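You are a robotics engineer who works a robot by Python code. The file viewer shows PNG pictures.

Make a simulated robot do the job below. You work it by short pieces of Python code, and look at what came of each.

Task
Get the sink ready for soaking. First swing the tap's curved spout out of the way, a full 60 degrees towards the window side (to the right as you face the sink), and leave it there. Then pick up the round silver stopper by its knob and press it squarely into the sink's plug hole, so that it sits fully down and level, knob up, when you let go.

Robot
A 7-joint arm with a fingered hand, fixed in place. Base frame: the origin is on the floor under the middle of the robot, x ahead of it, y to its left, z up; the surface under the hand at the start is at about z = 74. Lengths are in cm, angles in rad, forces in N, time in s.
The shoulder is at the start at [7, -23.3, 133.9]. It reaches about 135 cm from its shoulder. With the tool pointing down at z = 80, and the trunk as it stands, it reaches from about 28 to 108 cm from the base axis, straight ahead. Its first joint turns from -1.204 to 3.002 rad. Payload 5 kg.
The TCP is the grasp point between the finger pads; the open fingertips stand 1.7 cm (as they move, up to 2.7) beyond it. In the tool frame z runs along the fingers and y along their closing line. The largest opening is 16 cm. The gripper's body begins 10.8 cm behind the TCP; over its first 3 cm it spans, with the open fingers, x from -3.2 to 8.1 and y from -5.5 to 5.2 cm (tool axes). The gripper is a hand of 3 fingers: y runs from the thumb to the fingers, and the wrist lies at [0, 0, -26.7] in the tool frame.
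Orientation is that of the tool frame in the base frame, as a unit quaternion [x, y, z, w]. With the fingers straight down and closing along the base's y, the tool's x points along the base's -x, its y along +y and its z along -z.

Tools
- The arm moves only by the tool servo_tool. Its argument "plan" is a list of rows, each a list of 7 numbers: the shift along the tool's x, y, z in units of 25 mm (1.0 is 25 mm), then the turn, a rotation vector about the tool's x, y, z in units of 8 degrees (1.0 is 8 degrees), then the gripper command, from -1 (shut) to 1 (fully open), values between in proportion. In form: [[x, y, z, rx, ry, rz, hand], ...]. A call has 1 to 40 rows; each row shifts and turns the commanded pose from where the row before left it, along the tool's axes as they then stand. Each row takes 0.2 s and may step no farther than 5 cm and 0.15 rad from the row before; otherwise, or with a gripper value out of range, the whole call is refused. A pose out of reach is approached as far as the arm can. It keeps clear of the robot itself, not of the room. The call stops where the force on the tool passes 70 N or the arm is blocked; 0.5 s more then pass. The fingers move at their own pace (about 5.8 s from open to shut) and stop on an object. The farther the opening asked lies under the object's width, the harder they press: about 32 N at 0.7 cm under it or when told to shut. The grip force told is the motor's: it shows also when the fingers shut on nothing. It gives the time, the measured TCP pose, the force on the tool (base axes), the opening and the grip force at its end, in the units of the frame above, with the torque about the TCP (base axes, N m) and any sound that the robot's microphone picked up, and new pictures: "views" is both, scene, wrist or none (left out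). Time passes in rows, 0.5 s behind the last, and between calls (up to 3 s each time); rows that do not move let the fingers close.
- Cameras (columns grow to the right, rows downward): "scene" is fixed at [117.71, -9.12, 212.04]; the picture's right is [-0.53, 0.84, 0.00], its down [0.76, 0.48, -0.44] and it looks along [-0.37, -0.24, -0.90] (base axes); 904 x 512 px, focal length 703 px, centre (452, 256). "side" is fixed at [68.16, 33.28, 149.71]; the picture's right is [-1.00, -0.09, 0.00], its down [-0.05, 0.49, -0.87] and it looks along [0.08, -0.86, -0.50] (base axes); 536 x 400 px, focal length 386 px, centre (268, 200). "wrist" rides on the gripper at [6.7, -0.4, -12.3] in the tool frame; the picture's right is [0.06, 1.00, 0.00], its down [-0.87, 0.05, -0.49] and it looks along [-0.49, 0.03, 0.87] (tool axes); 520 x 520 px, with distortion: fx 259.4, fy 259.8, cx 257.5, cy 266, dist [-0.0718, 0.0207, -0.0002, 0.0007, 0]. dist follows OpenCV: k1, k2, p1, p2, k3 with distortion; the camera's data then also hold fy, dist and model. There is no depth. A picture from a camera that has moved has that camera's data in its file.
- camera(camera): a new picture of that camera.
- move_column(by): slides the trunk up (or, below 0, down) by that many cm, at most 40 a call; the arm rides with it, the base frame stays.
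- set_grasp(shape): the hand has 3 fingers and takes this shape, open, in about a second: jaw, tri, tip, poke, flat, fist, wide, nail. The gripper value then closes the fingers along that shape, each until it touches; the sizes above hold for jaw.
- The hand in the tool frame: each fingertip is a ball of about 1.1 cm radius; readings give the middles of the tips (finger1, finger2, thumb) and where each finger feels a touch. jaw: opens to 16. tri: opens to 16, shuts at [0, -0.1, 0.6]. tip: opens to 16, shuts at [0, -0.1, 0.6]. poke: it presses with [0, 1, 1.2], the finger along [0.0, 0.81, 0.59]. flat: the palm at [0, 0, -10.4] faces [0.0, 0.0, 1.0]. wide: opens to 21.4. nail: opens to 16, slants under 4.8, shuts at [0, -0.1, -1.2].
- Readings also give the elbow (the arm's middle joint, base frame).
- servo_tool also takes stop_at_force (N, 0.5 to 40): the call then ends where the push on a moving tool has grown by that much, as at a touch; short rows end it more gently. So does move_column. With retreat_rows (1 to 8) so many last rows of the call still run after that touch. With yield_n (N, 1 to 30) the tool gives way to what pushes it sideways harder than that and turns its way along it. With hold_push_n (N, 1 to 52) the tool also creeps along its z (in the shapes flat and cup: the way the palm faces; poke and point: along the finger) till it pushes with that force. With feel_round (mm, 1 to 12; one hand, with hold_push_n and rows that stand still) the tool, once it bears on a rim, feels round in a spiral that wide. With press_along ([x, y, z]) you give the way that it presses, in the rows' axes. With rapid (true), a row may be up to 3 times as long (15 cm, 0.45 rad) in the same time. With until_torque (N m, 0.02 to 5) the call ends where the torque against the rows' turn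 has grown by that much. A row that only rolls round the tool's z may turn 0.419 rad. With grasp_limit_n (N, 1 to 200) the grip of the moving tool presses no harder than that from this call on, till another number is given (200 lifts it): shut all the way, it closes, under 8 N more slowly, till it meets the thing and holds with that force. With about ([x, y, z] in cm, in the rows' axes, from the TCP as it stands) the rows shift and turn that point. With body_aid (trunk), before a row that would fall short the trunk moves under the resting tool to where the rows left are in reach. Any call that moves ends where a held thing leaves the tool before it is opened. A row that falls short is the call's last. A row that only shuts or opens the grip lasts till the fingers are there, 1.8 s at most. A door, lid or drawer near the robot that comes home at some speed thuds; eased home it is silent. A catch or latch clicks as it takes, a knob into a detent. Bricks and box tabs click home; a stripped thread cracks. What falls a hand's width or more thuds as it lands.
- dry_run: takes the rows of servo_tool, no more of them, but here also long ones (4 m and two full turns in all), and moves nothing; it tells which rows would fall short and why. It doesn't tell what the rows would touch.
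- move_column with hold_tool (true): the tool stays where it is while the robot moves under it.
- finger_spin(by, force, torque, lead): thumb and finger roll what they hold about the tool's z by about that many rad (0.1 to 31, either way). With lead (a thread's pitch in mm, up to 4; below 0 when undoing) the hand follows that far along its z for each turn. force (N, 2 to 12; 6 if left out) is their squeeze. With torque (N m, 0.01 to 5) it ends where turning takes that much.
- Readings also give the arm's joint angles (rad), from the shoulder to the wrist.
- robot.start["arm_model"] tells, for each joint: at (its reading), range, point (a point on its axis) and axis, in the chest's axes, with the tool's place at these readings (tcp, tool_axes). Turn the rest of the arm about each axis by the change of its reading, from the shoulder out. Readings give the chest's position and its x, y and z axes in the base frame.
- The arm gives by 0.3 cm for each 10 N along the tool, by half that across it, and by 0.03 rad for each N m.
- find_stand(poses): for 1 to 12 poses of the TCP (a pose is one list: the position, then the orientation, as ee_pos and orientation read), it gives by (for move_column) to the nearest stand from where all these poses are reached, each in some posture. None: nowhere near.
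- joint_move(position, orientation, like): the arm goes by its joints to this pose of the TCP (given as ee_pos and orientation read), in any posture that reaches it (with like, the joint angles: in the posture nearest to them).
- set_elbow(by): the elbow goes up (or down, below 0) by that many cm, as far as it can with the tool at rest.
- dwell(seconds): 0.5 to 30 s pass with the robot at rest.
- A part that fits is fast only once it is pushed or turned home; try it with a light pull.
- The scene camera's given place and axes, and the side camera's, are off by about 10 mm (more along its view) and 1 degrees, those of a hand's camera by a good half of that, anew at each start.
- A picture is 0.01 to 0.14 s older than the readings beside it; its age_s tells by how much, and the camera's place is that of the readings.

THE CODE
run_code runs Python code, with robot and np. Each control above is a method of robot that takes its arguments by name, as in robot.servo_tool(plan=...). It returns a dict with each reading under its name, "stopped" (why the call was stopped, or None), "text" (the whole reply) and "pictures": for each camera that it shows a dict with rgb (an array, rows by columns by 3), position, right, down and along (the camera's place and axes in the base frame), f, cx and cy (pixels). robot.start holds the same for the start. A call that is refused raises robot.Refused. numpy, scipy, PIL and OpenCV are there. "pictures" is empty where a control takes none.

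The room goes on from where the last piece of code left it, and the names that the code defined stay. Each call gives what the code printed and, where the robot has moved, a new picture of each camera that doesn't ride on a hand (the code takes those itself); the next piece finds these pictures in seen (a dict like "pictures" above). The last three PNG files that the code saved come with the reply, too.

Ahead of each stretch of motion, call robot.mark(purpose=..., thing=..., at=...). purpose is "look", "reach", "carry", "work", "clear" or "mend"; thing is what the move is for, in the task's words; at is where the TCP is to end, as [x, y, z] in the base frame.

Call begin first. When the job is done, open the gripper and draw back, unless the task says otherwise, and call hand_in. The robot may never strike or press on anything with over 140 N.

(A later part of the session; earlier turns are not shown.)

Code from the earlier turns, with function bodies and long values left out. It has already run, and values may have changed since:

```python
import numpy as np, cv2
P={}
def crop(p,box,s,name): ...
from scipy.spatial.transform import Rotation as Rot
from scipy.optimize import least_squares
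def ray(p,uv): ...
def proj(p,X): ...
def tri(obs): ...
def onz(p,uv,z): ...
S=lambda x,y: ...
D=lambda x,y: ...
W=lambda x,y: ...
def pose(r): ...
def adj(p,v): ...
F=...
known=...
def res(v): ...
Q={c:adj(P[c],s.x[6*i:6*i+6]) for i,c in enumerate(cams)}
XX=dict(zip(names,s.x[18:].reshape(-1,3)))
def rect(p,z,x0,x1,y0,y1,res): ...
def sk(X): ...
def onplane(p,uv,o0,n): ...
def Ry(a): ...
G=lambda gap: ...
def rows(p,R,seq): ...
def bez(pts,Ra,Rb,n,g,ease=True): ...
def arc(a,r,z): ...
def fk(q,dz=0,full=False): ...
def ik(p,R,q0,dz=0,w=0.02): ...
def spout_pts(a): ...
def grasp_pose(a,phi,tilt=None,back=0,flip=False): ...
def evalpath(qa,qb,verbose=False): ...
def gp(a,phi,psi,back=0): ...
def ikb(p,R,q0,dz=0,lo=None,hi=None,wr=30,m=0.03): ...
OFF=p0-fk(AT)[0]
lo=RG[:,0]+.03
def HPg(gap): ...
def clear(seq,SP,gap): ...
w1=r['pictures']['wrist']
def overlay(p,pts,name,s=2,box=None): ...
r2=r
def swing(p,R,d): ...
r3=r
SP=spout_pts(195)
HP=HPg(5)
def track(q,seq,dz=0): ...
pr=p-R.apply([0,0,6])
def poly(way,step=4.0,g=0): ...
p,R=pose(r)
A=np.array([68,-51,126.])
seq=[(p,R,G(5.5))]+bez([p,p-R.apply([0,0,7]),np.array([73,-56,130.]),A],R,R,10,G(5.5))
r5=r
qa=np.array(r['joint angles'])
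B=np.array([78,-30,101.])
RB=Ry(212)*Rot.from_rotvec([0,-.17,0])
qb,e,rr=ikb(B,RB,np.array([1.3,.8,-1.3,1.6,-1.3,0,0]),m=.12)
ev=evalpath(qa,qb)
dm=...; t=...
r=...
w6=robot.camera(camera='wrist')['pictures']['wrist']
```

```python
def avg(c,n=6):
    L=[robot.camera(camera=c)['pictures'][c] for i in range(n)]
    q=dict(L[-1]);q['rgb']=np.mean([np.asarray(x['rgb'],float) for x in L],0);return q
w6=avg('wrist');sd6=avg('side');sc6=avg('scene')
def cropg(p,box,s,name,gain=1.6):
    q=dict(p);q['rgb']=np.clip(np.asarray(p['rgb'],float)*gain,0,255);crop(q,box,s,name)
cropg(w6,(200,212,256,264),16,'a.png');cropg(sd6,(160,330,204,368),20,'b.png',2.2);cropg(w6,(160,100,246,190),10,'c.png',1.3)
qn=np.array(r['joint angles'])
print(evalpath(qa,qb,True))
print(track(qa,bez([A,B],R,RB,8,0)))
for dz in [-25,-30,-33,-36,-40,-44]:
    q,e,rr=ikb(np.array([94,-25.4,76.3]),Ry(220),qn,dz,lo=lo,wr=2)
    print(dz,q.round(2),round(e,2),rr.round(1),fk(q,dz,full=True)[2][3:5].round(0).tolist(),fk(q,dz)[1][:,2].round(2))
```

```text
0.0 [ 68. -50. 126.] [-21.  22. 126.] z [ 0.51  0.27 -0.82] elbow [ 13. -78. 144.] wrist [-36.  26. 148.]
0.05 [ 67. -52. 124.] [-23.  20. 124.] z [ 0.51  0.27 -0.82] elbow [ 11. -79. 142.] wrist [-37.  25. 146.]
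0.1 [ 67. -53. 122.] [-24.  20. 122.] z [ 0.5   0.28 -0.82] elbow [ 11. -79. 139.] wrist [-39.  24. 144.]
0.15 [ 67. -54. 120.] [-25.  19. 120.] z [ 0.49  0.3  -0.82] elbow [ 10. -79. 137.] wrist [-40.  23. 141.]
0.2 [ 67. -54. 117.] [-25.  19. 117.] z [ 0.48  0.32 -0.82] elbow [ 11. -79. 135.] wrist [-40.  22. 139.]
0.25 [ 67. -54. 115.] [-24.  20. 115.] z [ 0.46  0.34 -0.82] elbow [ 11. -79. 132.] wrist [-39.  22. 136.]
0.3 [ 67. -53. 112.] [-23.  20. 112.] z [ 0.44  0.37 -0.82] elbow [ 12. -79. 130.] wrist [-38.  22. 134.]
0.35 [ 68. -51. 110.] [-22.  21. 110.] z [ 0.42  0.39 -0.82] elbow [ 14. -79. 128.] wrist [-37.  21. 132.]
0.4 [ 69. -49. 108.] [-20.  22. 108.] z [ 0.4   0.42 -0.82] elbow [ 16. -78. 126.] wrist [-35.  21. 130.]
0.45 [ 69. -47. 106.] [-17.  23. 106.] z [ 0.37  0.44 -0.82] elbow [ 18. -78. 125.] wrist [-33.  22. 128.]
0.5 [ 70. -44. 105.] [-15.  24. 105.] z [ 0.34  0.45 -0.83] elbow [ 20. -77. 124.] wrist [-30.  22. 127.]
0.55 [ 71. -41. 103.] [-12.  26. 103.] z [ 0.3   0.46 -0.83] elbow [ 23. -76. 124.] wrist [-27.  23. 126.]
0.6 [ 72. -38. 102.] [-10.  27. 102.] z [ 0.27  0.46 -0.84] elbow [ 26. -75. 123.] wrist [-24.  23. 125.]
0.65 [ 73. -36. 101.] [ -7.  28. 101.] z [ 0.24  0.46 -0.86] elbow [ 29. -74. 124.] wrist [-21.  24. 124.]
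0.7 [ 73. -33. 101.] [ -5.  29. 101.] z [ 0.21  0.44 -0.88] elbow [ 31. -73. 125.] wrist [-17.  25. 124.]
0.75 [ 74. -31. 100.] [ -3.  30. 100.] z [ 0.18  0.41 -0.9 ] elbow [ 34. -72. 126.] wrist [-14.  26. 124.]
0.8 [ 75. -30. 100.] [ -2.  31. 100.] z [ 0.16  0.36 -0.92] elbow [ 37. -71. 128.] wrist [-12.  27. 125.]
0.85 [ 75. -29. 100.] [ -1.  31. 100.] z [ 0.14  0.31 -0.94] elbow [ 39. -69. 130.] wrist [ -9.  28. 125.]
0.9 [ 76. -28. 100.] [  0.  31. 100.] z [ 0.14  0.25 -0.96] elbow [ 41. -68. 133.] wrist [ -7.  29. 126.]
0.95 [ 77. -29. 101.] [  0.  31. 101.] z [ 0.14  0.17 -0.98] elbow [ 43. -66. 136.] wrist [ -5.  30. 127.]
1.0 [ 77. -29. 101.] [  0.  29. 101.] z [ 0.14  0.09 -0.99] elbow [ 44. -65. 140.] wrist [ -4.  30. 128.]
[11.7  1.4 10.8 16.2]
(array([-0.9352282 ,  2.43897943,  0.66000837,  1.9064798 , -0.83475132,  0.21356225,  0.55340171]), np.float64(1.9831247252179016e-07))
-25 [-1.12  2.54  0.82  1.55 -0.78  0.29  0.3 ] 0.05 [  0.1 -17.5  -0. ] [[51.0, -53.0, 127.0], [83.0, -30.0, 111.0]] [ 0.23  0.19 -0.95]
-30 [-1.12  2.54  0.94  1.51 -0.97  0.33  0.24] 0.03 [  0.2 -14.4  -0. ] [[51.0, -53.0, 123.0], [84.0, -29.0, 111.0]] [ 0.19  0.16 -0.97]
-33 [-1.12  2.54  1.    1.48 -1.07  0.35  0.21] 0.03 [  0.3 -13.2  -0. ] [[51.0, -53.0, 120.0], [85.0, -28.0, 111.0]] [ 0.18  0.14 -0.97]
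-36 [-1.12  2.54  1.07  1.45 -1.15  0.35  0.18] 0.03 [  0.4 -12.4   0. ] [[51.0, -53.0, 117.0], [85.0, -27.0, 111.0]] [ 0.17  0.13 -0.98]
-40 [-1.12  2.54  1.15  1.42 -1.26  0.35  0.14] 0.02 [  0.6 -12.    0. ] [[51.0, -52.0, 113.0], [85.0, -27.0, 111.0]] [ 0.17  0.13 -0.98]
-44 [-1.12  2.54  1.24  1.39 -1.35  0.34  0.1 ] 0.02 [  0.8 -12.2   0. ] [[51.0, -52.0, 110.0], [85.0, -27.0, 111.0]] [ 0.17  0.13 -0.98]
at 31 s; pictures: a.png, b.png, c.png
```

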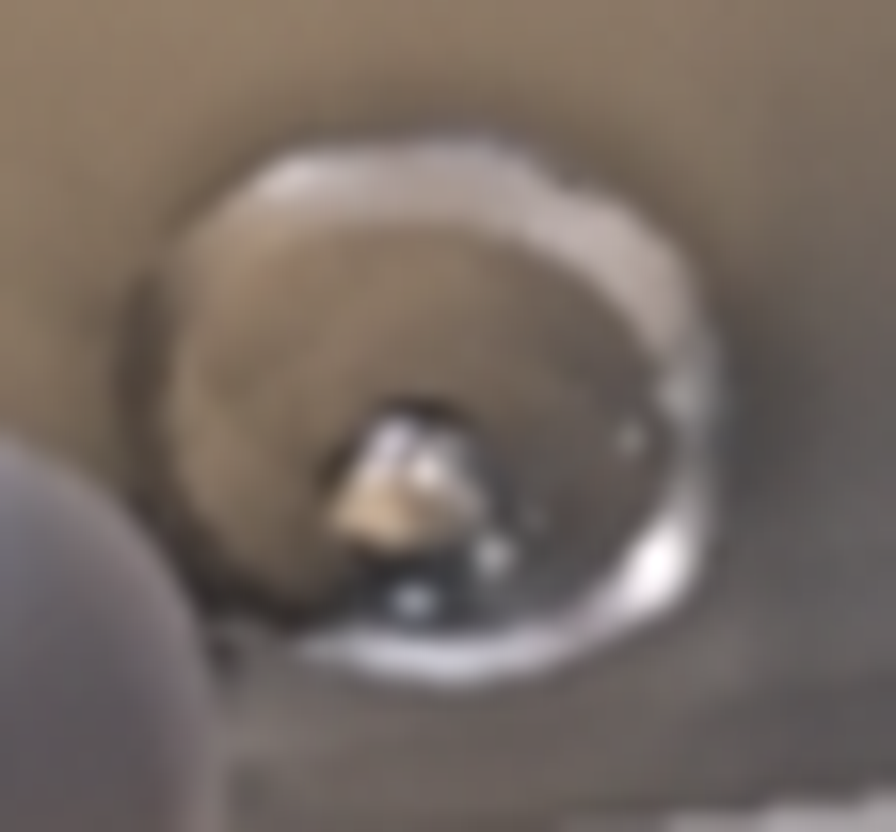

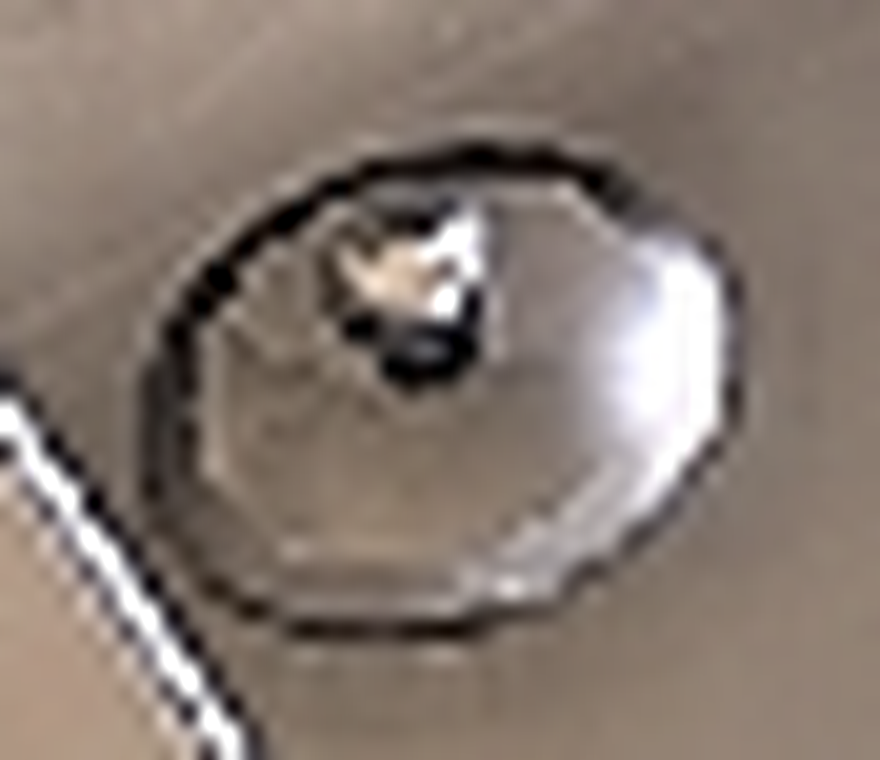

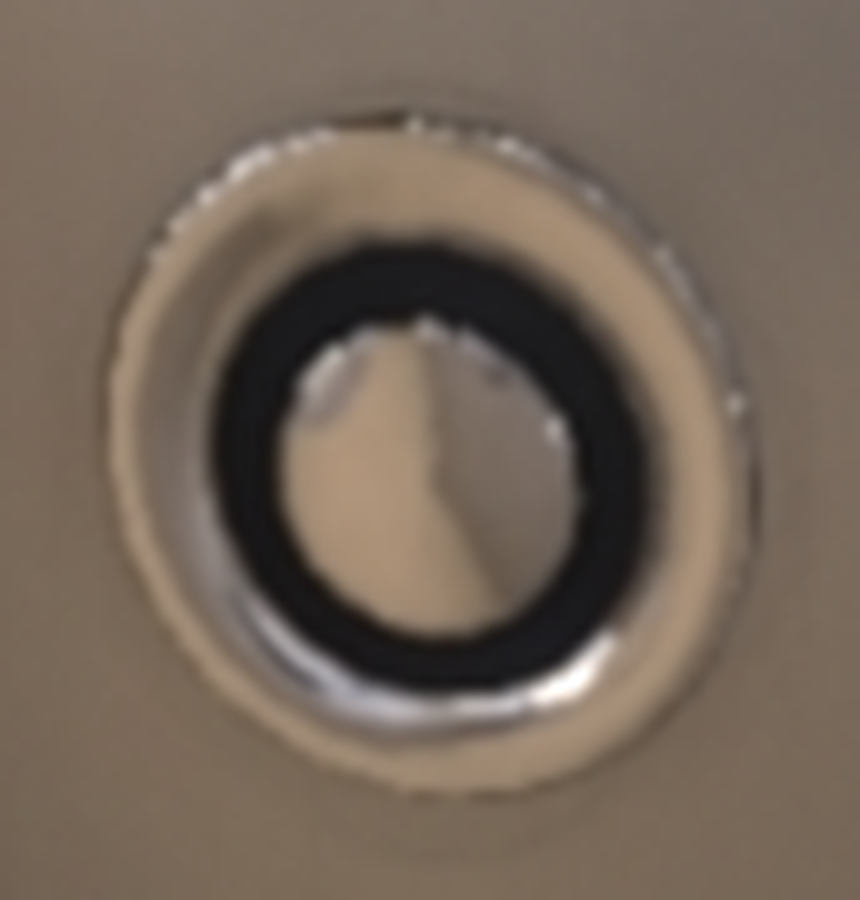

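```python
for uv in [(635,139),(602,60)]: print('chair leg',onz(Q['scene'],uv,0).round(0))
for z in (70,85,100): print('torso hem',z,[onz(Q['scene'],uv,z).round(0)[:2] for uv in [(681,68),(740,108),(800,133),(860,147)]])
def lean(a,t,d=220): return Rot.from_rotvec(np.radians(t)*np.array([-np.sin(np.radians(d)),np.cos(np.radians(d)),0]))*Ry(a)
def segd(a,b,Pn):
    s=np.clip((Pn-a)@(b-a)/((b-a)@(b-a)),0,1);return np.linalg.norm(Pn-a-s[:,None]*(b-a),axis=1).min()
p,R=pose(r)
for DZ in (-34,-38):
  q=qn
  for dz in np.linspace(0,DZ,5)[1:]:
    q,e,rr=ikb(p,R,q,dz,lo=lo);J=fk(q,dz,full=True)[2];print(dz,q.round(2),round(e,2),J[3].round(0),round(segd(J[3],J[4],SP),1))
  for t in (15,18):
    RS=lean(200,t);qq=q
    for X in [(91.5,-27.5,86),(93,-26.3,80.5),(94,-25.4,76.3),(94,-25.4,79),(88,-31,79),(83.1,-35.9,76)]:
        qq,e,rr=ikb(np.array(X),RS,qq,DZ,lo=lo);J=fk(qq,DZ,full=True)[2]
        print('  ',t,X,qq.round(2),round(e,2),rr.round(1),J[3].round(0),round(segd(J[3],J[4],SP),1))
print(RS.apply([0,0,1]))
crop(P['scene'],(560,0,904,370),3,'a.png')
```

```text
chair leg [-46. -28.   0.]
chair leg [-72. -55.   0.]
torso hem 70 [array([-18., -21.]), array([-14.,  -3.]), array([-15.,  12.]), array([-18.,  26.])]
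torso hem 85 [array([ -4., -20.]), array([-0., -4.]), array([-1., 10.]), array([-4., 22.])]
torso hem 100 [array([ 10., -18.]), array([14., -4.]), array([13.,  8.]), array([10., 19.])]
-8.5 [-0.73  2.54  0.5   1.92 -0.72  0.37  0.61] 0.0 [ 41. -54. 158.] 29.4
-17.0 [-0.63  2.54  0.53  1.89 -0.8   0.49  0.59] 0.0 [ 37. -54. 153.] 30.0
-25.5 [-0.55  2.54  0.59  1.84 -0.91  0.61  0.54] 0.0 [ 34. -54. 147.] 30.6
-34.0 [-0.51  2.54  0.68  1.75 -1.08  0.71  0.45] 0.0 [ 33. -53. 140.] 31.3
   15 (91.5, -27.5, 86) [-0.89  2.53  0.83  1.55 -0.99  0.5   0.61] 0.0 [-0. -0. -0.] [ 45. -53. 128.] 21.0
   15 (93, -26.3, 80.5) [-0.99  2.54  0.88  1.53 -0.98  0.43  0.61] 0.0 [-0. -0.  0.] [ 48. -53. 124.] 19.9
   15 (94, -25.4, 76.3) [-1.07  2.54  0.93  1.51 -0.98  0.38  0.6 ] 0.0 [-0. -0.  0.] [ 50. -53. 121.] 19.3
   15 (94, -25.4, 79) [-1.05  2.54  0.95  1.5  -1.02  0.4   0.58] 0.0 [-0. -0.  0.] [ 50. -53. 122.] 19.5
   15 (88, -31, 79) [-0.99  2.39  0.93  1.65 -1.04  0.35  0.57] 0.0 [-0.  0.  0.] [ 44. -59. 122.] 17.9
   15 (83.1, -35.9, 76) [-0.97  2.27  0.89  1.77 -1.04  0.29  0.54] 0.0 [-0.  0.  0.] [ 40. -64. 120.] 16.4
   18 (91.5, -27.5, 86) [-0.84  2.53  0.75  1.59 -0.86  0.5   0.67] 0.0 [-0.  0. -0.] [ 44. -54. 130.] 20.9
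   18 (93, -26.3, 80.5) [-0.93  2.54  0.78  1.57 -0.84  0.44  0.67] 0.0 [-0. -0.  0.] [ 47. -53. 126.] 20.0
   18 (94, -25.4, 76.3) [-1.01  2.54  0.83  1.55 -0.84  0.38  0.66] 0.0 [-0. -0.  0.] [ 49. -53. 123.] 19.4
   18 (94, -25.4, 79) [-0.99  2.54  0.84  1.55 -0.87  0.41  0.65] 0.0 [-0. -0.  0.] [ 48. -53. 124.] 19.7
   18 (88, -31, 79) [-0.91  2.4   0.8   1.69 -0.89  0.36  0.62] 0.0 [-0.  0.  0.] [ 43. -59. 124.] 18.0
   18 (83.1, -35.9, 76) [-0.88  2.28  0.76  1.8  -0.9   0.3   0.58] 0.0 [-0.  0.  0.] [ 38. -64. 122.] 16.4
-9.5 [-0.71  2.54  0.5   1.92 -0.73  0.39  0.61] 0.0 [ 40. -54. 158.] 29.5
-19.0 [-0.6   2.54  0.54  1.88 -0.83  0.52  0.58] 0.0 [ 36. -54. 152.] 30.1
-28.5 [-0.53  2.54  0.61  1.81 -0.97  0.65  0.51] 0.0 [ 34. -53. 145.] 30.8
-38.0 [-0.51  2.54  0.74  1.69 -1.19  0.74  0.38] 0.0 [ 33. -53. 136.] 31.6
   15 (91.5, -27.5, 86) [-0.86  2.54  0.87  1.52 -1.05  0.54  0.58] 0.0 [-0. -0. -0.] [ 45. -53. 125.] 21.3
   15 (93, -26.3, 80.5) [-0.96  2.54  0.92  1.5  -1.04  0.46  0.58] 0.0 [-0. -0. -0.] [ 47. -53. 121.] 20.3
   15 (94, -25.4, 76.3) [-1.04  2.54  0.96  1.49 -1.04  0.41  0.58] 0.0 [-0. -0.  0.] [ 49. -53. 118.] 19.6
   15 (94, -25.4, 79) [-1.03  2.54  0.99  1.47 -1.09  0.42  0.56] 0.0 [-0. -0.  0.] [ 49. -53. 119.] 19.8
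   15 (88, -31, 79) [-0.96  2.39  0.98  1.63 -1.11  0.38  0.55] 0.0 [-0.  0.  0.] [ 44. -59. 119.] 18.2
   15 (83.1, -35.9, 76) [-0.94  2.27  0.94  1.75 -1.11  0.32  0.53] 0.0 [-0.  0.  0.] [ 39. -64. 117.] 16.7
   18 (91.5, -27.5, 86) [-0.83  2.52  0.81  1.56 -0.95  0.53  0.63] 0.0 [-0.  0. -0.] [ 43. -54. 126.] 21.0
   18 (93, -26.3, 80.5) [-0.9   2.53  0.82  1.56 -0.9   0.47  0.65] 0.0 [-0.  0. -0.] [ 46. -53. 123.] 20.4
   18 (94, -25.4, 76.3) [-0.98  2.54  0.85  1.54 -0.89  0.42  0.65] 0.0 [-0. -0.  0.] [ 48. -53. 121.] 19.8
   18 (94, -25.4, 79) [-0.96  2.54  0.87  1.53 -0.93  0.44  0.63] 0.0 [-0. -0.  0.] [ 47. -53. 122.] 20.1
   18 (88, -31, 79) [-0.88  2.4   0.84  1.68 -0.95  0.4   0.61] 0.0 [-0.  0.  0.] [ 42. -59. 122.] 18.4
   18 (83.1, -35.9, 76) [-0.85  2.28  0.79  1.79 -0.96  0.34  0.57] 0.0 [-0.  0.  0.] [ 38. -64. 119.] 16.7
[ 0.23672075  0.1986323  -0.95105652]
at 31 s; pictures: a.png
```

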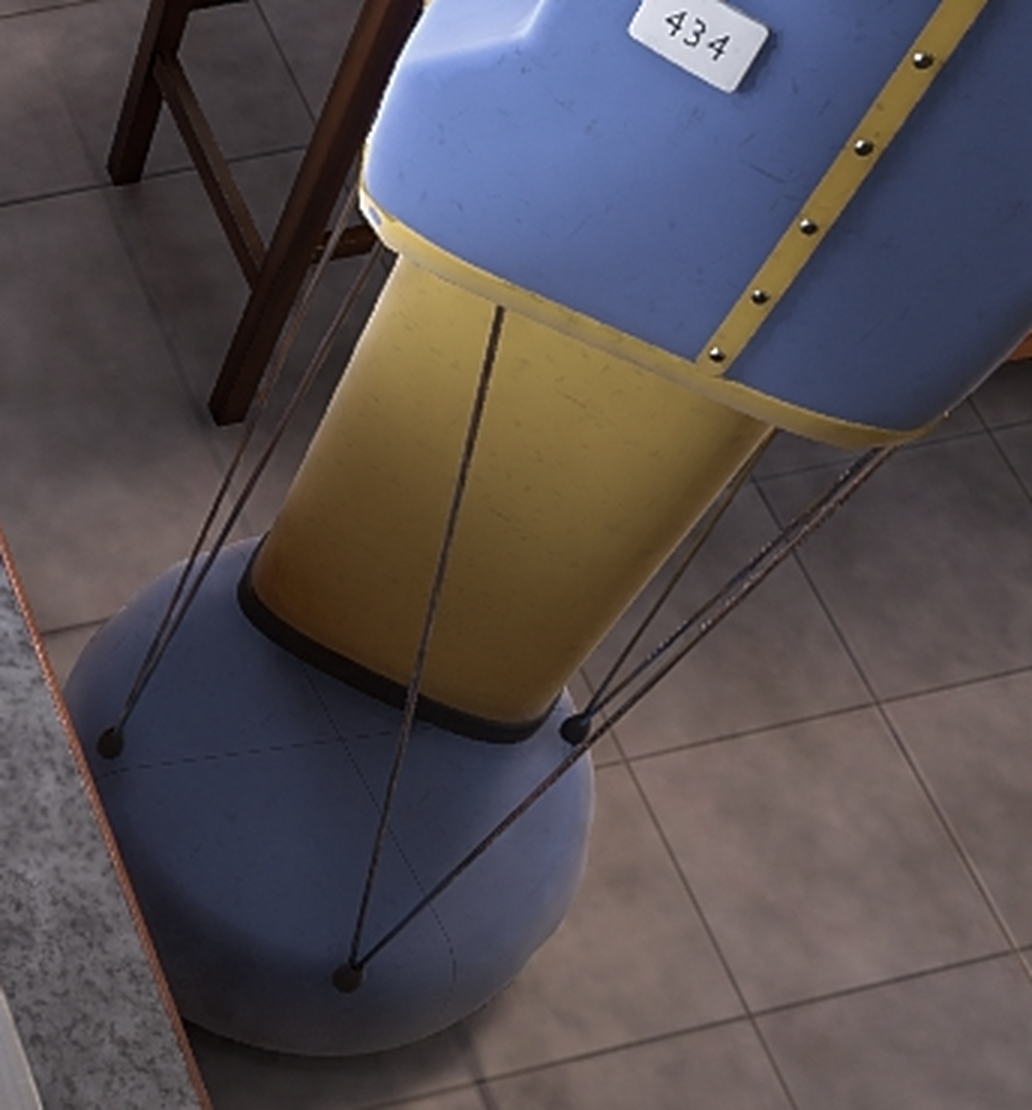

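```python
robot.mark(purpose='reach',thing='round silver stopper',at=[94.0,-25.4,76.3])
r=robot.move_column(by=-36,hold_tool=True);print(r['text']);r7=r
p,R=pose(r)
for t in (12,13,14,15,16,18):
    RS=lean(200,t);K=np.array([94.2,-25.3,76.2])
    seq=bez([p,np.array([87,-29,95.]),K-RS.apply([0,0,12]),K-RS.apply([0,0,6])],R,RS,12,0)+bez([K-RS.apply([0,0,6]),K],RS,RS,5,0)+[(K+[0,0,3],RS,0),(np.array([83.1,-35.9,79]),RS,0),(np.array([83.1,-35.9,75]),RS,0)]
    print(t,robot.dry_run(plan=rows(p,R,seq))['text'].split('\n')[0])
```

```text
t: 36.8
ee_pos: [77.94, -30.02, 101.15]
orientation: [-0.275, 0.958, 0.026, 0.082]
force: [-0.7, 0.2, -0.5]
wrist_torque: [0.01, -0.01, -0.03]
finger_gap: 5.53
gripper_force: 0.3
shape: jaw
fingertips: [[1.56, 3.81, 0.64], [-1.5, 3.77, 0.76], [0.01, -3.97, 0.49]]
joint angles: [-0.48, 2.559, 0.651, 1.728, -1.068, 0.74, 0.438]
elbow: [31.89, -52.26, 139.48]
trunk travel left (down, up): [-36.8, 57.2]
chest position: [0.36, -0.45, 98.05]
chest axes: [[1.0, 0.0, -0.0037], [0.0, 1.0, 0.0041], [0.0037, -0.0041, 1.0]]
12 every row is in reach
13 every row is in reach
14 every row is in reach
15 every row is in reach
16 every row is in reach
18 every row is in reach
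at 37 s; pictures: scene, side
```

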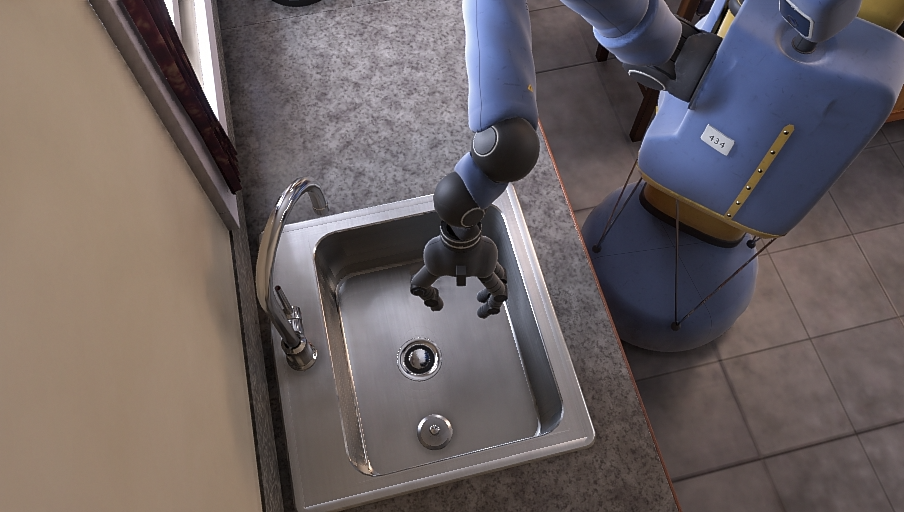

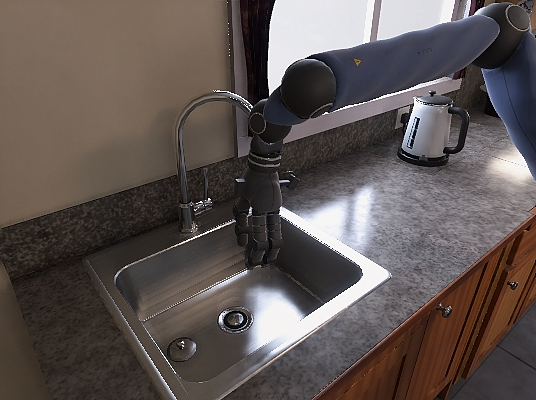

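```python
RS=lean(200,14);K=np.array([94.2,-25.3,76.3]);pre=K-RS.apply([0,0,4.5])
seq=bez([p,np.array([87,-29,95.]),K-RS.apply([0,0,11]),pre],R,RS,14,G(4.2))
robot.mark(purpose='reach',thing='round silver stopper',at=[float(x) for x in K])
r=robot.servo_tool(plan=rows(p,R,seq));print(r['text']);print(pre,RS.as_quat());r8=r
w8=avg('wrist');sd8=avg('side');sc8=avg('scene')
overlay(w8,[XX['drain'],XX['knob'],XX['disc']],'a.png')
cropg(w8,(180,160,340,320),7,'b.png');cropg(sd8,(140,270,240,375),10,'c.png',2.2)
```

```text
t: 39.9
ee_pos: [93.48, -25.95, 80.43]
orientation: [-0.173, 0.978, 0.06, 0.103]
force: [0.1, 0.3, -0.3]
wrist_torque: [-0.01, 0.0, 0.01]
finger_gap: 4.12
gripper_force: 0.0
shape: jaw
fingertips: [[1.48, 3.23, 0.75], [-1.47, 3.09, 0.63], [0.04, -3.27, 0.48]]
joint angles: [-0.972, 2.562, 0.892, 1.489, -1.026, 0.466, 0.586]
elbow: [48.29, -51.69, 123.46]
joints allow a turn about the tool's z of: [2.443, -3.491]
trunk travel left (down, up): [-36.8, 57.2]
chest position: [0.58, -0.4, 97.72]
chest axes: [[1.0, 0.0, -0.0051], [0.0, 1.0, 0.0041], [0.0051, -0.0041, 1.0]]
[ 93.36604684 -25.99976979  80.66633077] [-0.17235383  0.97746715  0.06093467  0.10554195]
at 40 s; pictures: scene, side, a.png, b.png, c.png
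```

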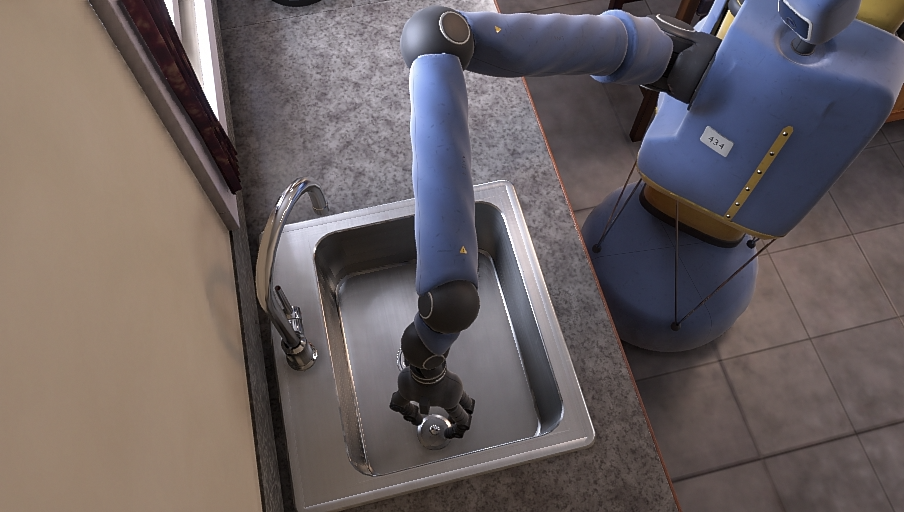

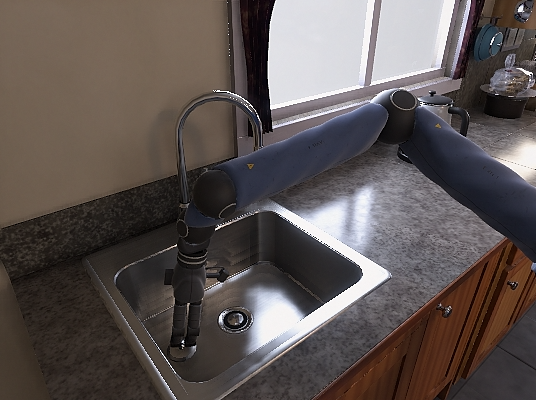

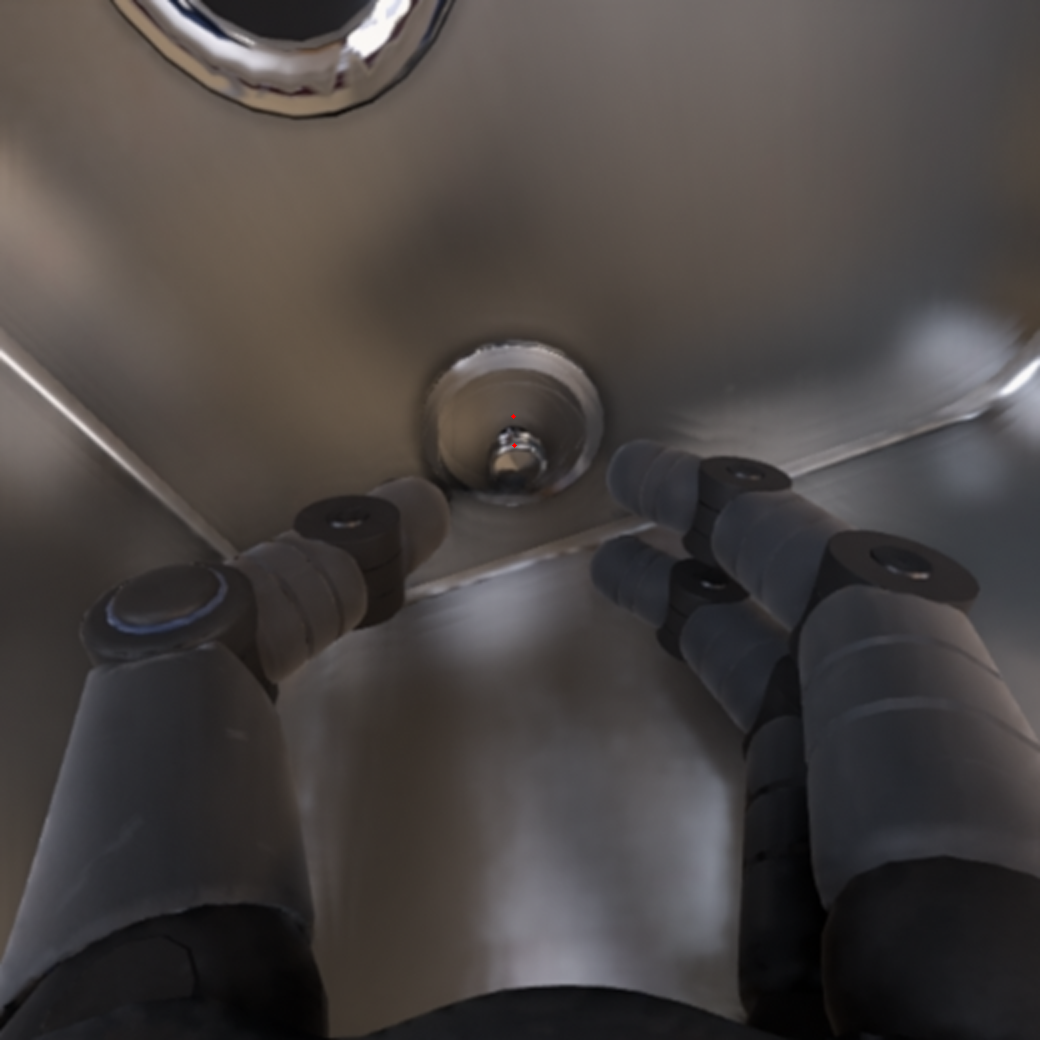

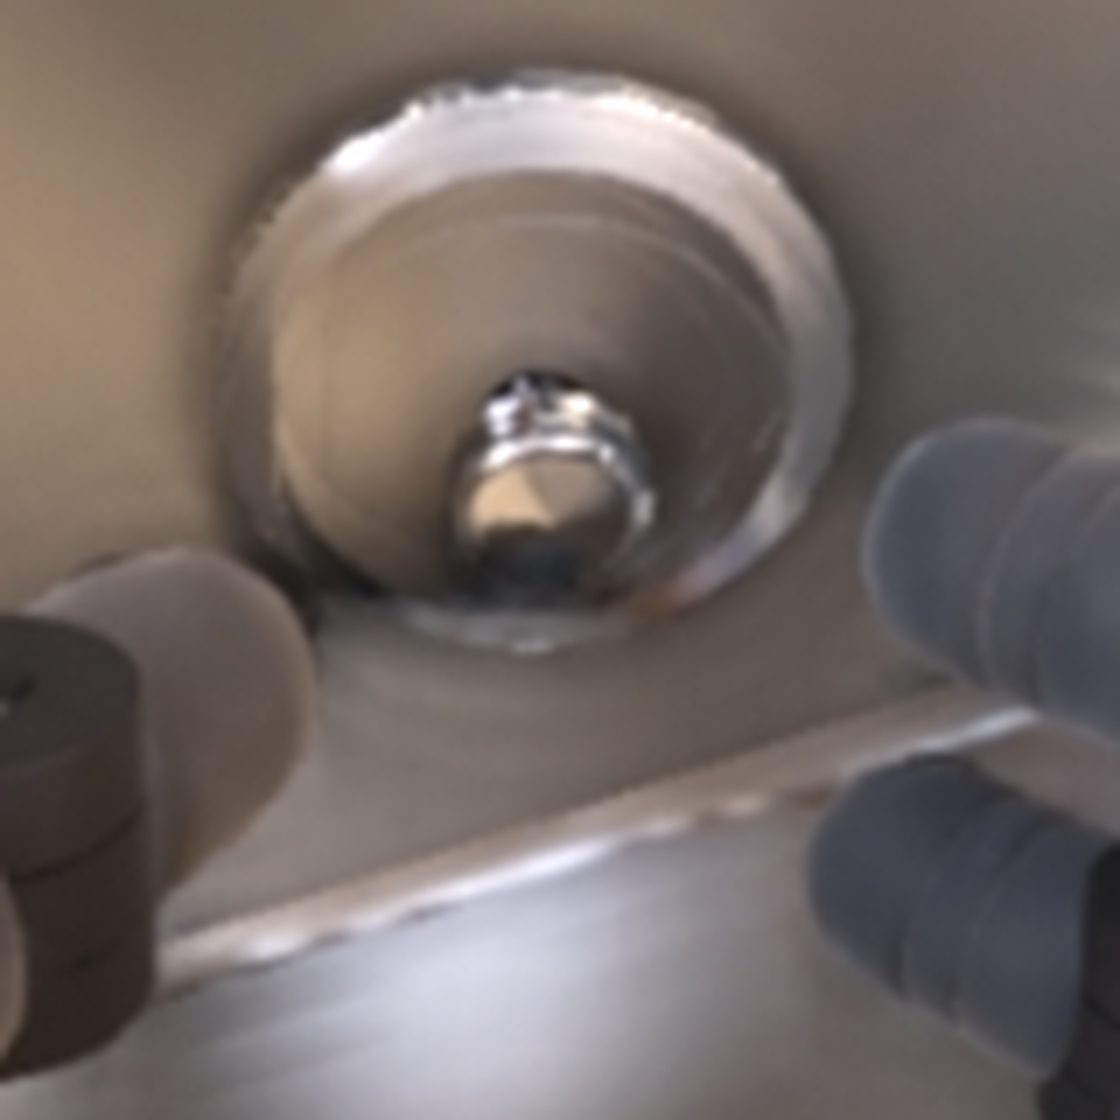

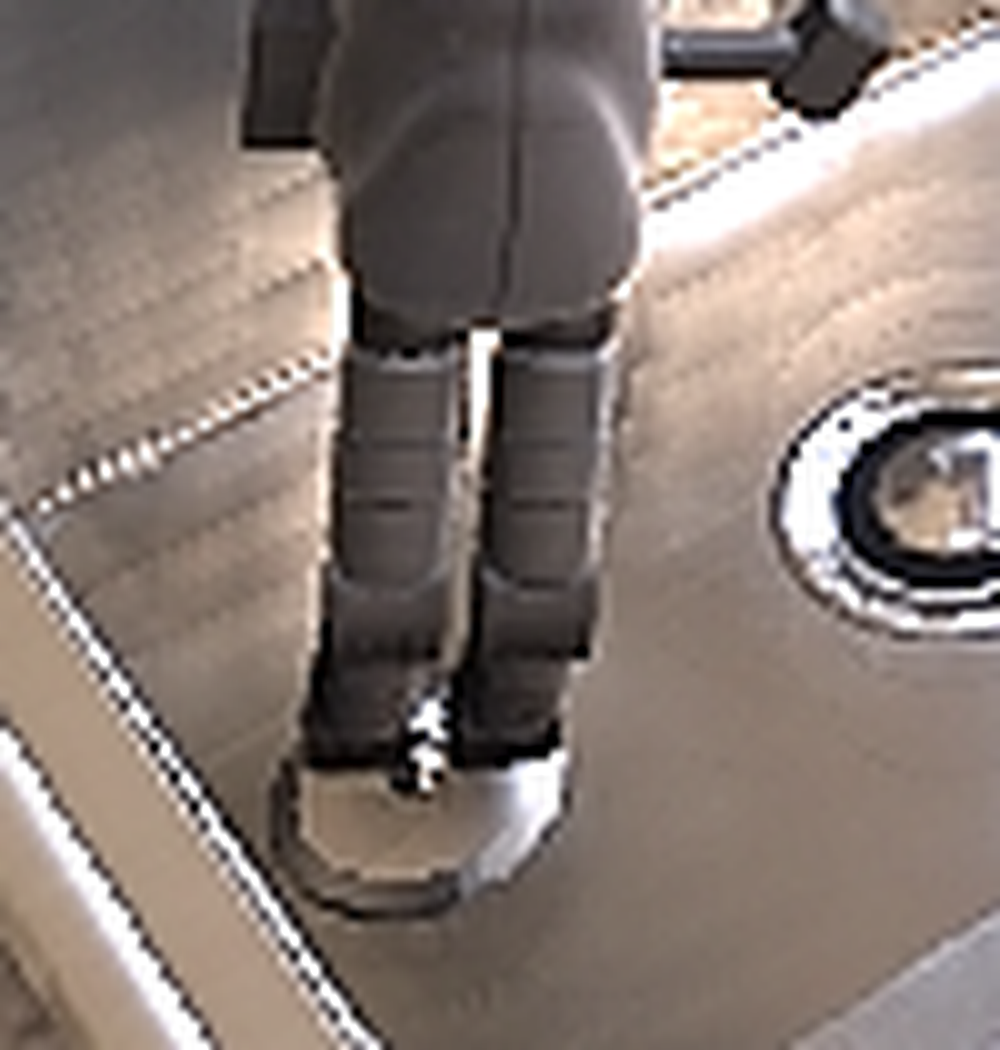

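```python
def adjw(p,v):
    M=np.array([p['right'],p['down'],p['along']],float).T
    return adj(p,np.r_[M@v[:3],M@v[3:6]])
WV={'w0':P['wrist'],'w1':w1,'w2':r2['pictures']['wrist'],'w3':r3['pictures']['wrist'],'w5':r5['pictures']['wrist'],'w6':w6,'w8':w8}
cv=lambda L,s,o:np.array(L,float)/s+o
PTS={'knob':{'scene':F['knob']['scene'],'side':(160+405/20,330+272/20),'w0':F['knob']['wrist'],'w6':(200+420/16,212+522/16),'w8':(180+553/7,160+506/7),'w3':(701/2,208/2)},
'lever':{'side':F['lever']['side'],'w0':F['lever']['wrist'],'w1':(403/2,372/2),'w2':(387/2,392/2),'w3':(431/2,323/2),'scene':(277.5,288.5)},
'collar':{'side':F['collar']['side'],'w0':F['collar']['wrist'],'scene':F['collar']['scene']},
'noz':{'side':F['nozring']['side'],'w0':F['nozring']['wrist'],'scene':F['nozring']['scene']},
'splash':{'w0':(597/2,841/2),'w1':(879/2,415/2),'w2':(914/2,433/2),'w5':(484/2,587/2)},
'frame':{'side':(238,157.5),'w1':(249/2,389/2),'w2':(217/2,408/2),'w3':(165/2,91/2),'w5':(129/2,303/2)}}
CIR={'drain':{'w6':cv([(108,420),(165,240),(260,150),(410,112),(560,160),(680,260),(750,400),(760,500),(715,660),(600,765),(470,797),(330,765),(200,660),(130,540)],10,[160,100]),
 'w8':cv([(110,0),(160,52),(230,101),(300,119),(370,103),(430,50),(453,0)],2,[0,0]),
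 'scene':cv([(94,290),(150,145),(275,97),(410,150),(459,270),(410,395),(275,452),(145,400)],8,[385,325]),
 'side':cv([(618,260),(690,145),(820,110),(940,145),(992,235),(930,345),(800,387),(670,345)],10,[155,295]),
 'w0':cv([(385,120),(450,57),(515,120),(450,184)],4,[160,180]),
 'w5':cv([(520,170),(562,128),(604,168),(562,209)],2,[0,0])},
'disc':{'w8':cv([(215,400),(230,280),(300,180),(420,95),(540,68),(660,88),(770,165),(840,280),(855,360),(810,510),(700,610),(530,652),(400,620),(250,520)],7,[180,160]),
 'w6':cv([(115,380),(170,250),(290,155),(440,135),(600,190),(700,300),(722,420),(700,570),(600,650),(450,688),(300,655)],16,[200,212]),
 'scene':cv([(257,860),(300,750),(400,710),(500,755),(542,855),(500,960),(400,1000),(300,960)],8,[385,325]),
 'side':cv([(138,450),(230,250),(480,140),(650,195),(742,340),(660,530),(400,642),(220,600)],20,[160,330])}}
p8,R8=pose(r8);t8=p8+R8.apply(r8['fingertips'])
known2=known+[('w8',t8[0],(180+995/7,160+555/7)),('w8',t8[1],(180+930/7,160+880/7)),('w8',t8[2],(180+182/7,160+682/7))]
def cams_of(v):
    C={'scene':adj(P['scene'],v[:6]),'side':adj(P['side'],v[6:12])}
    C.update({k:adjw(w,v[12:18]) for k,w in WV.items()});return C
def circ_res(cam,uvs,c):
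    r=[]
    for uv in uvs:
        X=onz(cam,uv,c[2]);r.append((np.linalg.norm(X[:2]-c[:2])-c[3])*cam['f']/np.linalg.norm(X-cam['position']))
    return np.array(r)
def solve(wk=2.5):
    C0=cams_of(np.zeros(18));pn=list(PTS)
    X0=np.array([tri([(C0[c],uv) for c,uv in PTS[n].items()])[0] for n in pn])
    def res(v):
        C=cams_of(v);r=[]
        for i,s in enumerate([1,1,.55]): r+=list(v[6*i:6*i+3]/(0.8*s))+list(v[6*i+3:6*i+6]/(0.012*s))
        for n,x in zip(pn,v[26:].reshape(-1,3)):
            for c,uv in PTS[n].items(): r+=list((proj(C[c],x)-uv)/0.7)
        for n,c4 in zip(CIR,v[18:26].reshape(2,4)):
            for c,uvs in CIR[n].items(): r+=list(circ_res(C[c],uvs,c4)/0.8)
        for c,x,uv in known2: r+=list((proj(C[c],x)-uv)/(wk if c[0]=='w' else 1.2))
        return np.array(r)
    s=least_squares(res,np.r_[np.zeros(18),83.1,-35.9,73.5,4.6,94,-25.4,73.8,3.4,X0.ravel()],loss='soft_l1')
    print(s.cost);print(s.x[:18].reshape(3,6).round(3));print(s.x[18:26].reshape(2,4).round(2))
    C=cams_of(s.x)
    for n,x in zip(pn,s.x[26:].reshape(-1,3)): print(n,x.round(2),{c:(proj(C[c],x)-uv).round(1).tolist() for c,uv in PTS[n].items()})
    print([(proj(C[c],x)-uv).round(1).tolist() for c,x,uv in known2])
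    return s.x,C
V,C=solve(50);V,C=solve(2.5)
KN=V[26:29];print('knob r',14.5/259.4*np.linalg.norm(KN-C['w8']['position']),'in tool',R8.inv().apply(KN-p8))
```

```text
37.28257875505922
[[-1.155  0.376 -0.888  0.01  -0.006 -0.018]
 [-0.086 -0.682 -0.262  0.007  0.003  0.01 ]
 [-0.011 -0.372 -0.193  0.002 -0.006  0.012]]
[[ 83.06 -35.92  73.87   4.56]
 [ 93.96 -25.51  74.14   3.47]]
knob [ 94.01 -25.5   76.06] {'scene': [-0.0, 0.8], 'side': [0.6, -0.1], 'w0': [1.0, -0.2], 'w6': [-0.5, 0.2], 'w8': [-0.2, -0.3], 'w3': [1.3, 0.7]}
lever [ 93.08 -55.16 106.55] {'side': [-0.4, -0.2], 'w0': [0.4, -0.0], 'w1': [0.1, 0.2], 'w2': [-1.4, -0.2], 'w3': [-0.4, 0.2], 'scene': [0.4, 0.4]}
collar [ 97.73 -50.53  98.32] {'side': [-0.3, 1.3], 'w0': [-0.9, 0.7], 'scene': [0.4, -0.3]}
noz [ 84.22 -37.01 113.11] {'side': [-0.2, 0.1], 'w0': [-0.2, 0.1], 'scene': [0.3, -0.1]}
splash [132.   -26.6  103.34] {'w0': [0.2, -0.1], 'w1': [1.0, -0.2], 'w2': [-1.2, 0.1], 'w5': [-0.1, 0.3]}
frame [ 86.96 -68.67 103.86] {'side': [-0.1, 0.5], 'w1': [0.5, 0.1], 'w2': [-0.2, 0.1], 'w3': [-0.3, -0.5], 'w5': [0.5, 1.1]}
[[-1.1, -0.8], [0.6, 0.1], [-0.5, 0.1], [0.2, -0.2], [0.5, -0.1], [0.6, -0.7], [-1.6, 1.0], [-2.3, 0.2], [-2.9, 3.2]]
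38.38705694390121
[[-1.125  0.315 -0.844  0.01  -0.006 -0.019]
 [-0.057 -0.673 -0.294  0.006  0.002  0.009]
 [-0.078 -0.322 -0.185  0.002 -0.006  0.013]]
[[ 83.11 -35.94  73.92   4.56]
 [ 94.02 -25.55  74.18   3.47]]
knob [ 94.06 -25.54  76.1 ] {'scene': [-0.0, 0.8], 'side': [0.6, -0.1], 'w0': [1.0, -0.1], 'w6': [-0.6, 0.1], 'w8': [-0.2, -0.3], 'w3': [1.1, 0.7]}
lever [ 93.09 -55.2  106.6 ] {'side': [-0.4, -0.2], 'w0': [0.5, -0.0], 'w1': [0.2, 0.3], 'w2': [-1.2, -0.1], 'w3': [-0.3, -0.0], 'scene': [0.4, 0.3]}
collar [ 97.75 -50.57  98.37] {'side': [-0.3, 1.3], 'w0': [-0.8, 0.7], 'scene': [0.4, -0.3]}
noz [ 84.26 -37.06 113.14] {'side': [-0.3, 0.0], 'w0': [-0.1, -0.0], 'scene': [0.1, -0.1]}
splash [132.   -26.67 103.39] {'w0': [0.3, -0.1], 'w1': [0.9, -0.2], 'w2': [-1.3, 0.1], 'w5': [-0.2, 0.3]}
frame [ 86.96 -68.68 103.92] {'side': [-0.1, 0.5], 'w1': [0.6, 0.2], 'w2': [-0.1, 0.2], 'w3': [-0.2, -0.9], 'w5': [0.5, 1.1]}
[[-1.0, -0.8], [0.8, 0.1], [-0.4, 0.2], [0.2, -0.1], [0.6, 0.0], [0.6, -0.6], [-0.5, 0.0], [-1.2, -0.6], [-1.9, 2.3]]
knob r 1.0113688485431533 in tool [ 0.29135753 -0.1739492   4.37456808]
at 40 s; pictures: none, as the robot has not moved
```

```python
p,R=pose(r)
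KN=np.array([94.04,-25.52,76.08]);DR=np.array([83.09,-35.93,73.9])
K=KN-RS.apply([0,0.27,0.58])
seq=bez([p,K+[-.1,-.1,1.5],K],R,RS,7,G(2.8))
robot.mark(purpose='reach',thing='round silver stopper',at=[float(x) for x in K])
r=robot.servo_tool(plan=rows(p,R,seq),stop_at_force=4,views='wrist');print(r['text']);print(K);r9=r
cropg(r['pictures']['wrist'],(170,160,350,340),6,'a.png')
p,R=pose(r)
if not r['stopped'] and np.linalg.norm(p-K)<0.25:
    r=robot.servo_tool(plan=[[0,0,0,0,0,0,-1]]*2,grasp_limit_n=15,views='wrist');print(r['text']);r10=r
    cropg(r['pictures']['wrist'],(170,160,350,340),6,'b.png')
```

```text
t: 42.4
ee_pos: [93.97, -25.97, 76.93]
orientation: [-0.172, 0.977, 0.062, 0.108]
force: [0.8, 0.0, 0.5]
wrist_torque: [-0.01, 0.02, 0.02]
finger_gap: 2.86
gripper_force: 0.0
shape: jaw
fingertips: [[1.51, 2.4, 0.61], [-1.48, 2.48, 0.57], [0.01, -2.61, 0.49]]
touch: [-, -, [0.73, -2.93, 1.88]]
joint angles: [-1.011, 2.557, 0.881, 1.496, -0.979, 0.429, 0.599]
elbow: [49.42, -51.71, 121.41]
joints allow a turn about the tool's z of: [2.443, -3.491]
trunk travel left (down, up): [-36.8, 57.2]
chest position: [0.56, -0.39, 97.72]
chest axes: [[1.0, 0.0, -0.005], [0.0, 1.0, 0.004], [0.005, -0.0039, 1.0]]
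stopped in row 7: the force on the tool changed by as much as was asked; the commanded pose now lies on the row's line, as far along as the tool got
[ 94.02695944 -25.86214636  76.62043114]
at 42 s; pictures: scene, side, a.png
```

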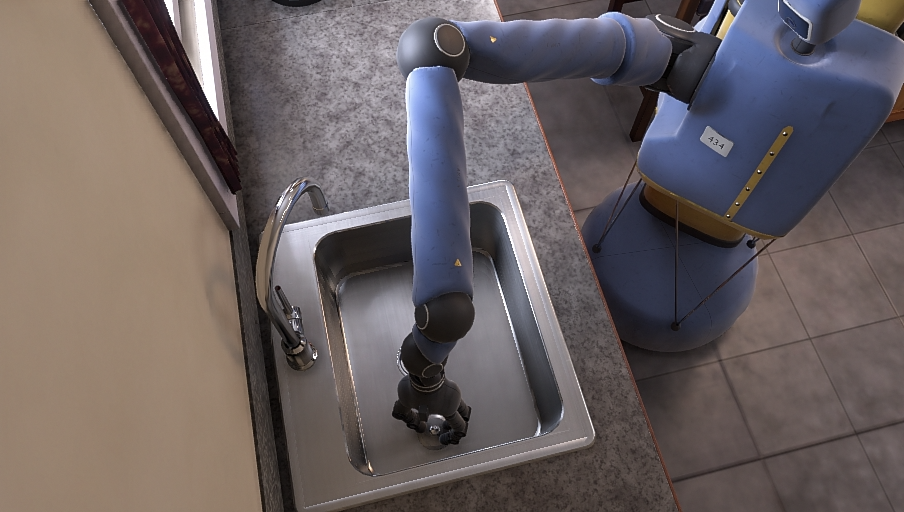

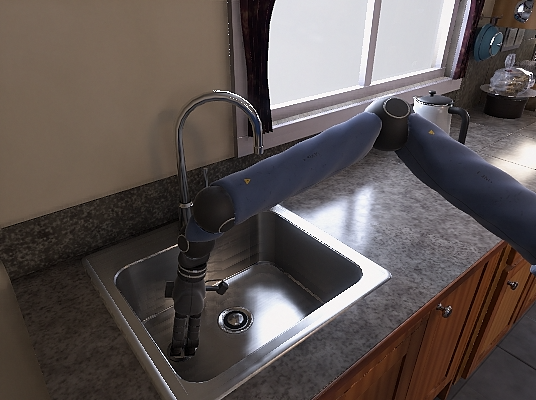

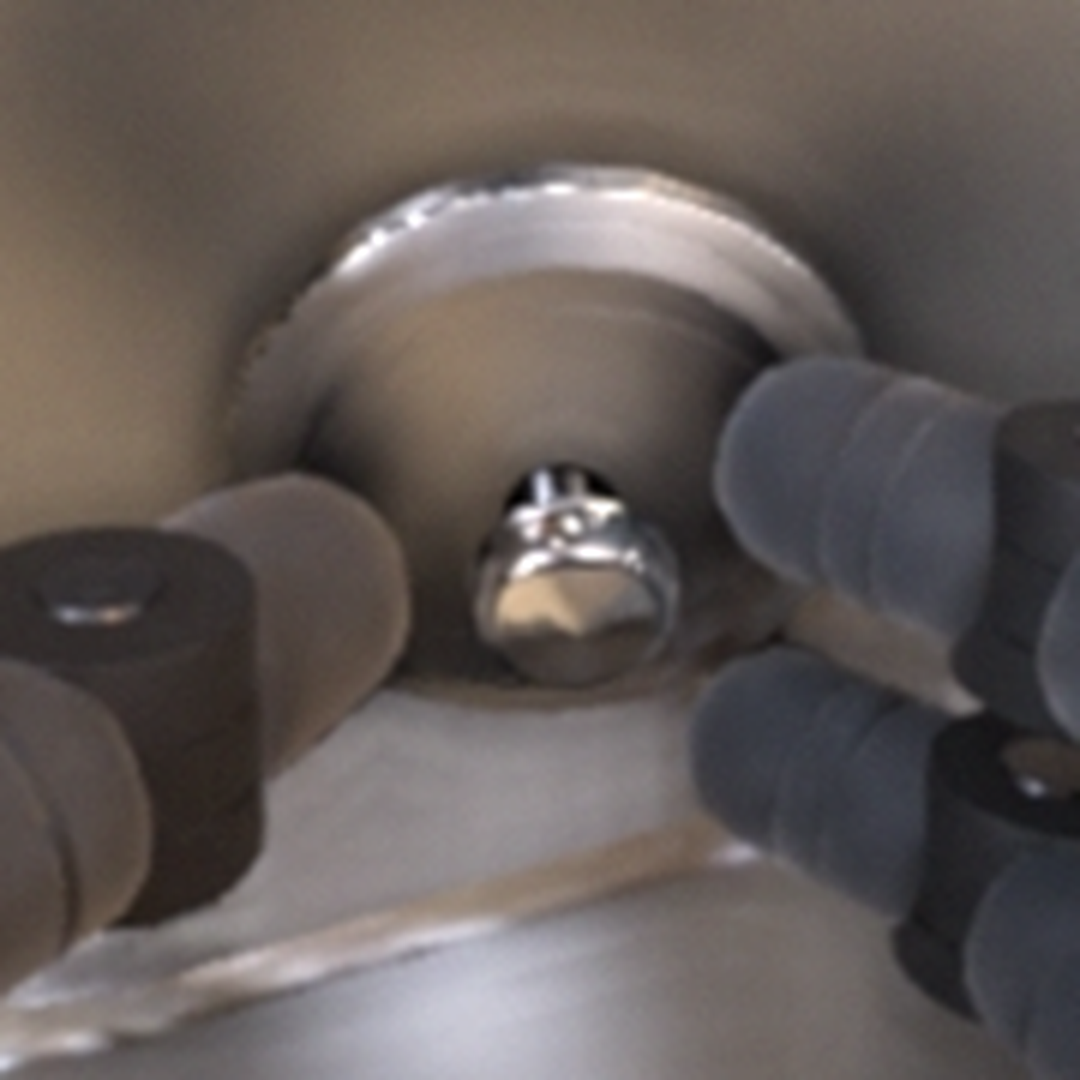

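```python
w9=adjw(r9['pictures']['wrist'],V[12:18]);p,R=pose(r9)
X=onz(w9,(170+578/6,160+585/6),76.08);print(X,R.inv().apply(X-p),p+R.apply([0.73,-2.93,1.88]))
r=robot.servo_tool(plan=[[0,0,0,0,0,0,-1]]*2,grasp_limit_n=12,views='wrist');print(r['text']);r10=r
cropg(r['pictures']['wrist'],(170,160,350,340),6,'b.png')
```

```text
[ 93.81014754 -25.62469995  76.08      ] [0.23277196 0.30666866 0.84797198] [ 94.68138829 -28.64197821  74.69244349]
t: 44.0
ee_pos: [93.97, -25.97, 76.92]
orientation: [-0.172, 0.977, 0.063, 0.108]
force: [-0.4, 0.2, 0.3]
mean force: [0.13, -0.28, 0.11]
wrist_torque: [0.01, 0.0, -0.05]
finger_gap: 1.07
gripper_force: 12.0
shape: jaw
fingertips: [[1.5, 1.58, 0.6], [-1.49, 1.69, 0.57], [0.01, -1.51, 0.47]]
touch: [[0.76, 1.09, 0.69], [-0.83, 1.18, 0.35], [-0.06, -0.51, 0.48]]
joint angles: [-1.011, 2.555, 0.881, 1.496, -0.979, 0.431, 0.599]
elbow: [49.42, -51.71, 121.41]
joints allow a turn about the tool's z of: [2.443, -3.491]
trunk travel left (down, up): [-36.8, 57.2]
chest position: [0.57, -0.39, 97.73]
chest axes: [[1.0, 0.0, -0.005], [0.0, 1.0, 0.004], [0.005, -0.004, 1.0]]
at 44 s; pictures: scene, side, b.png
```

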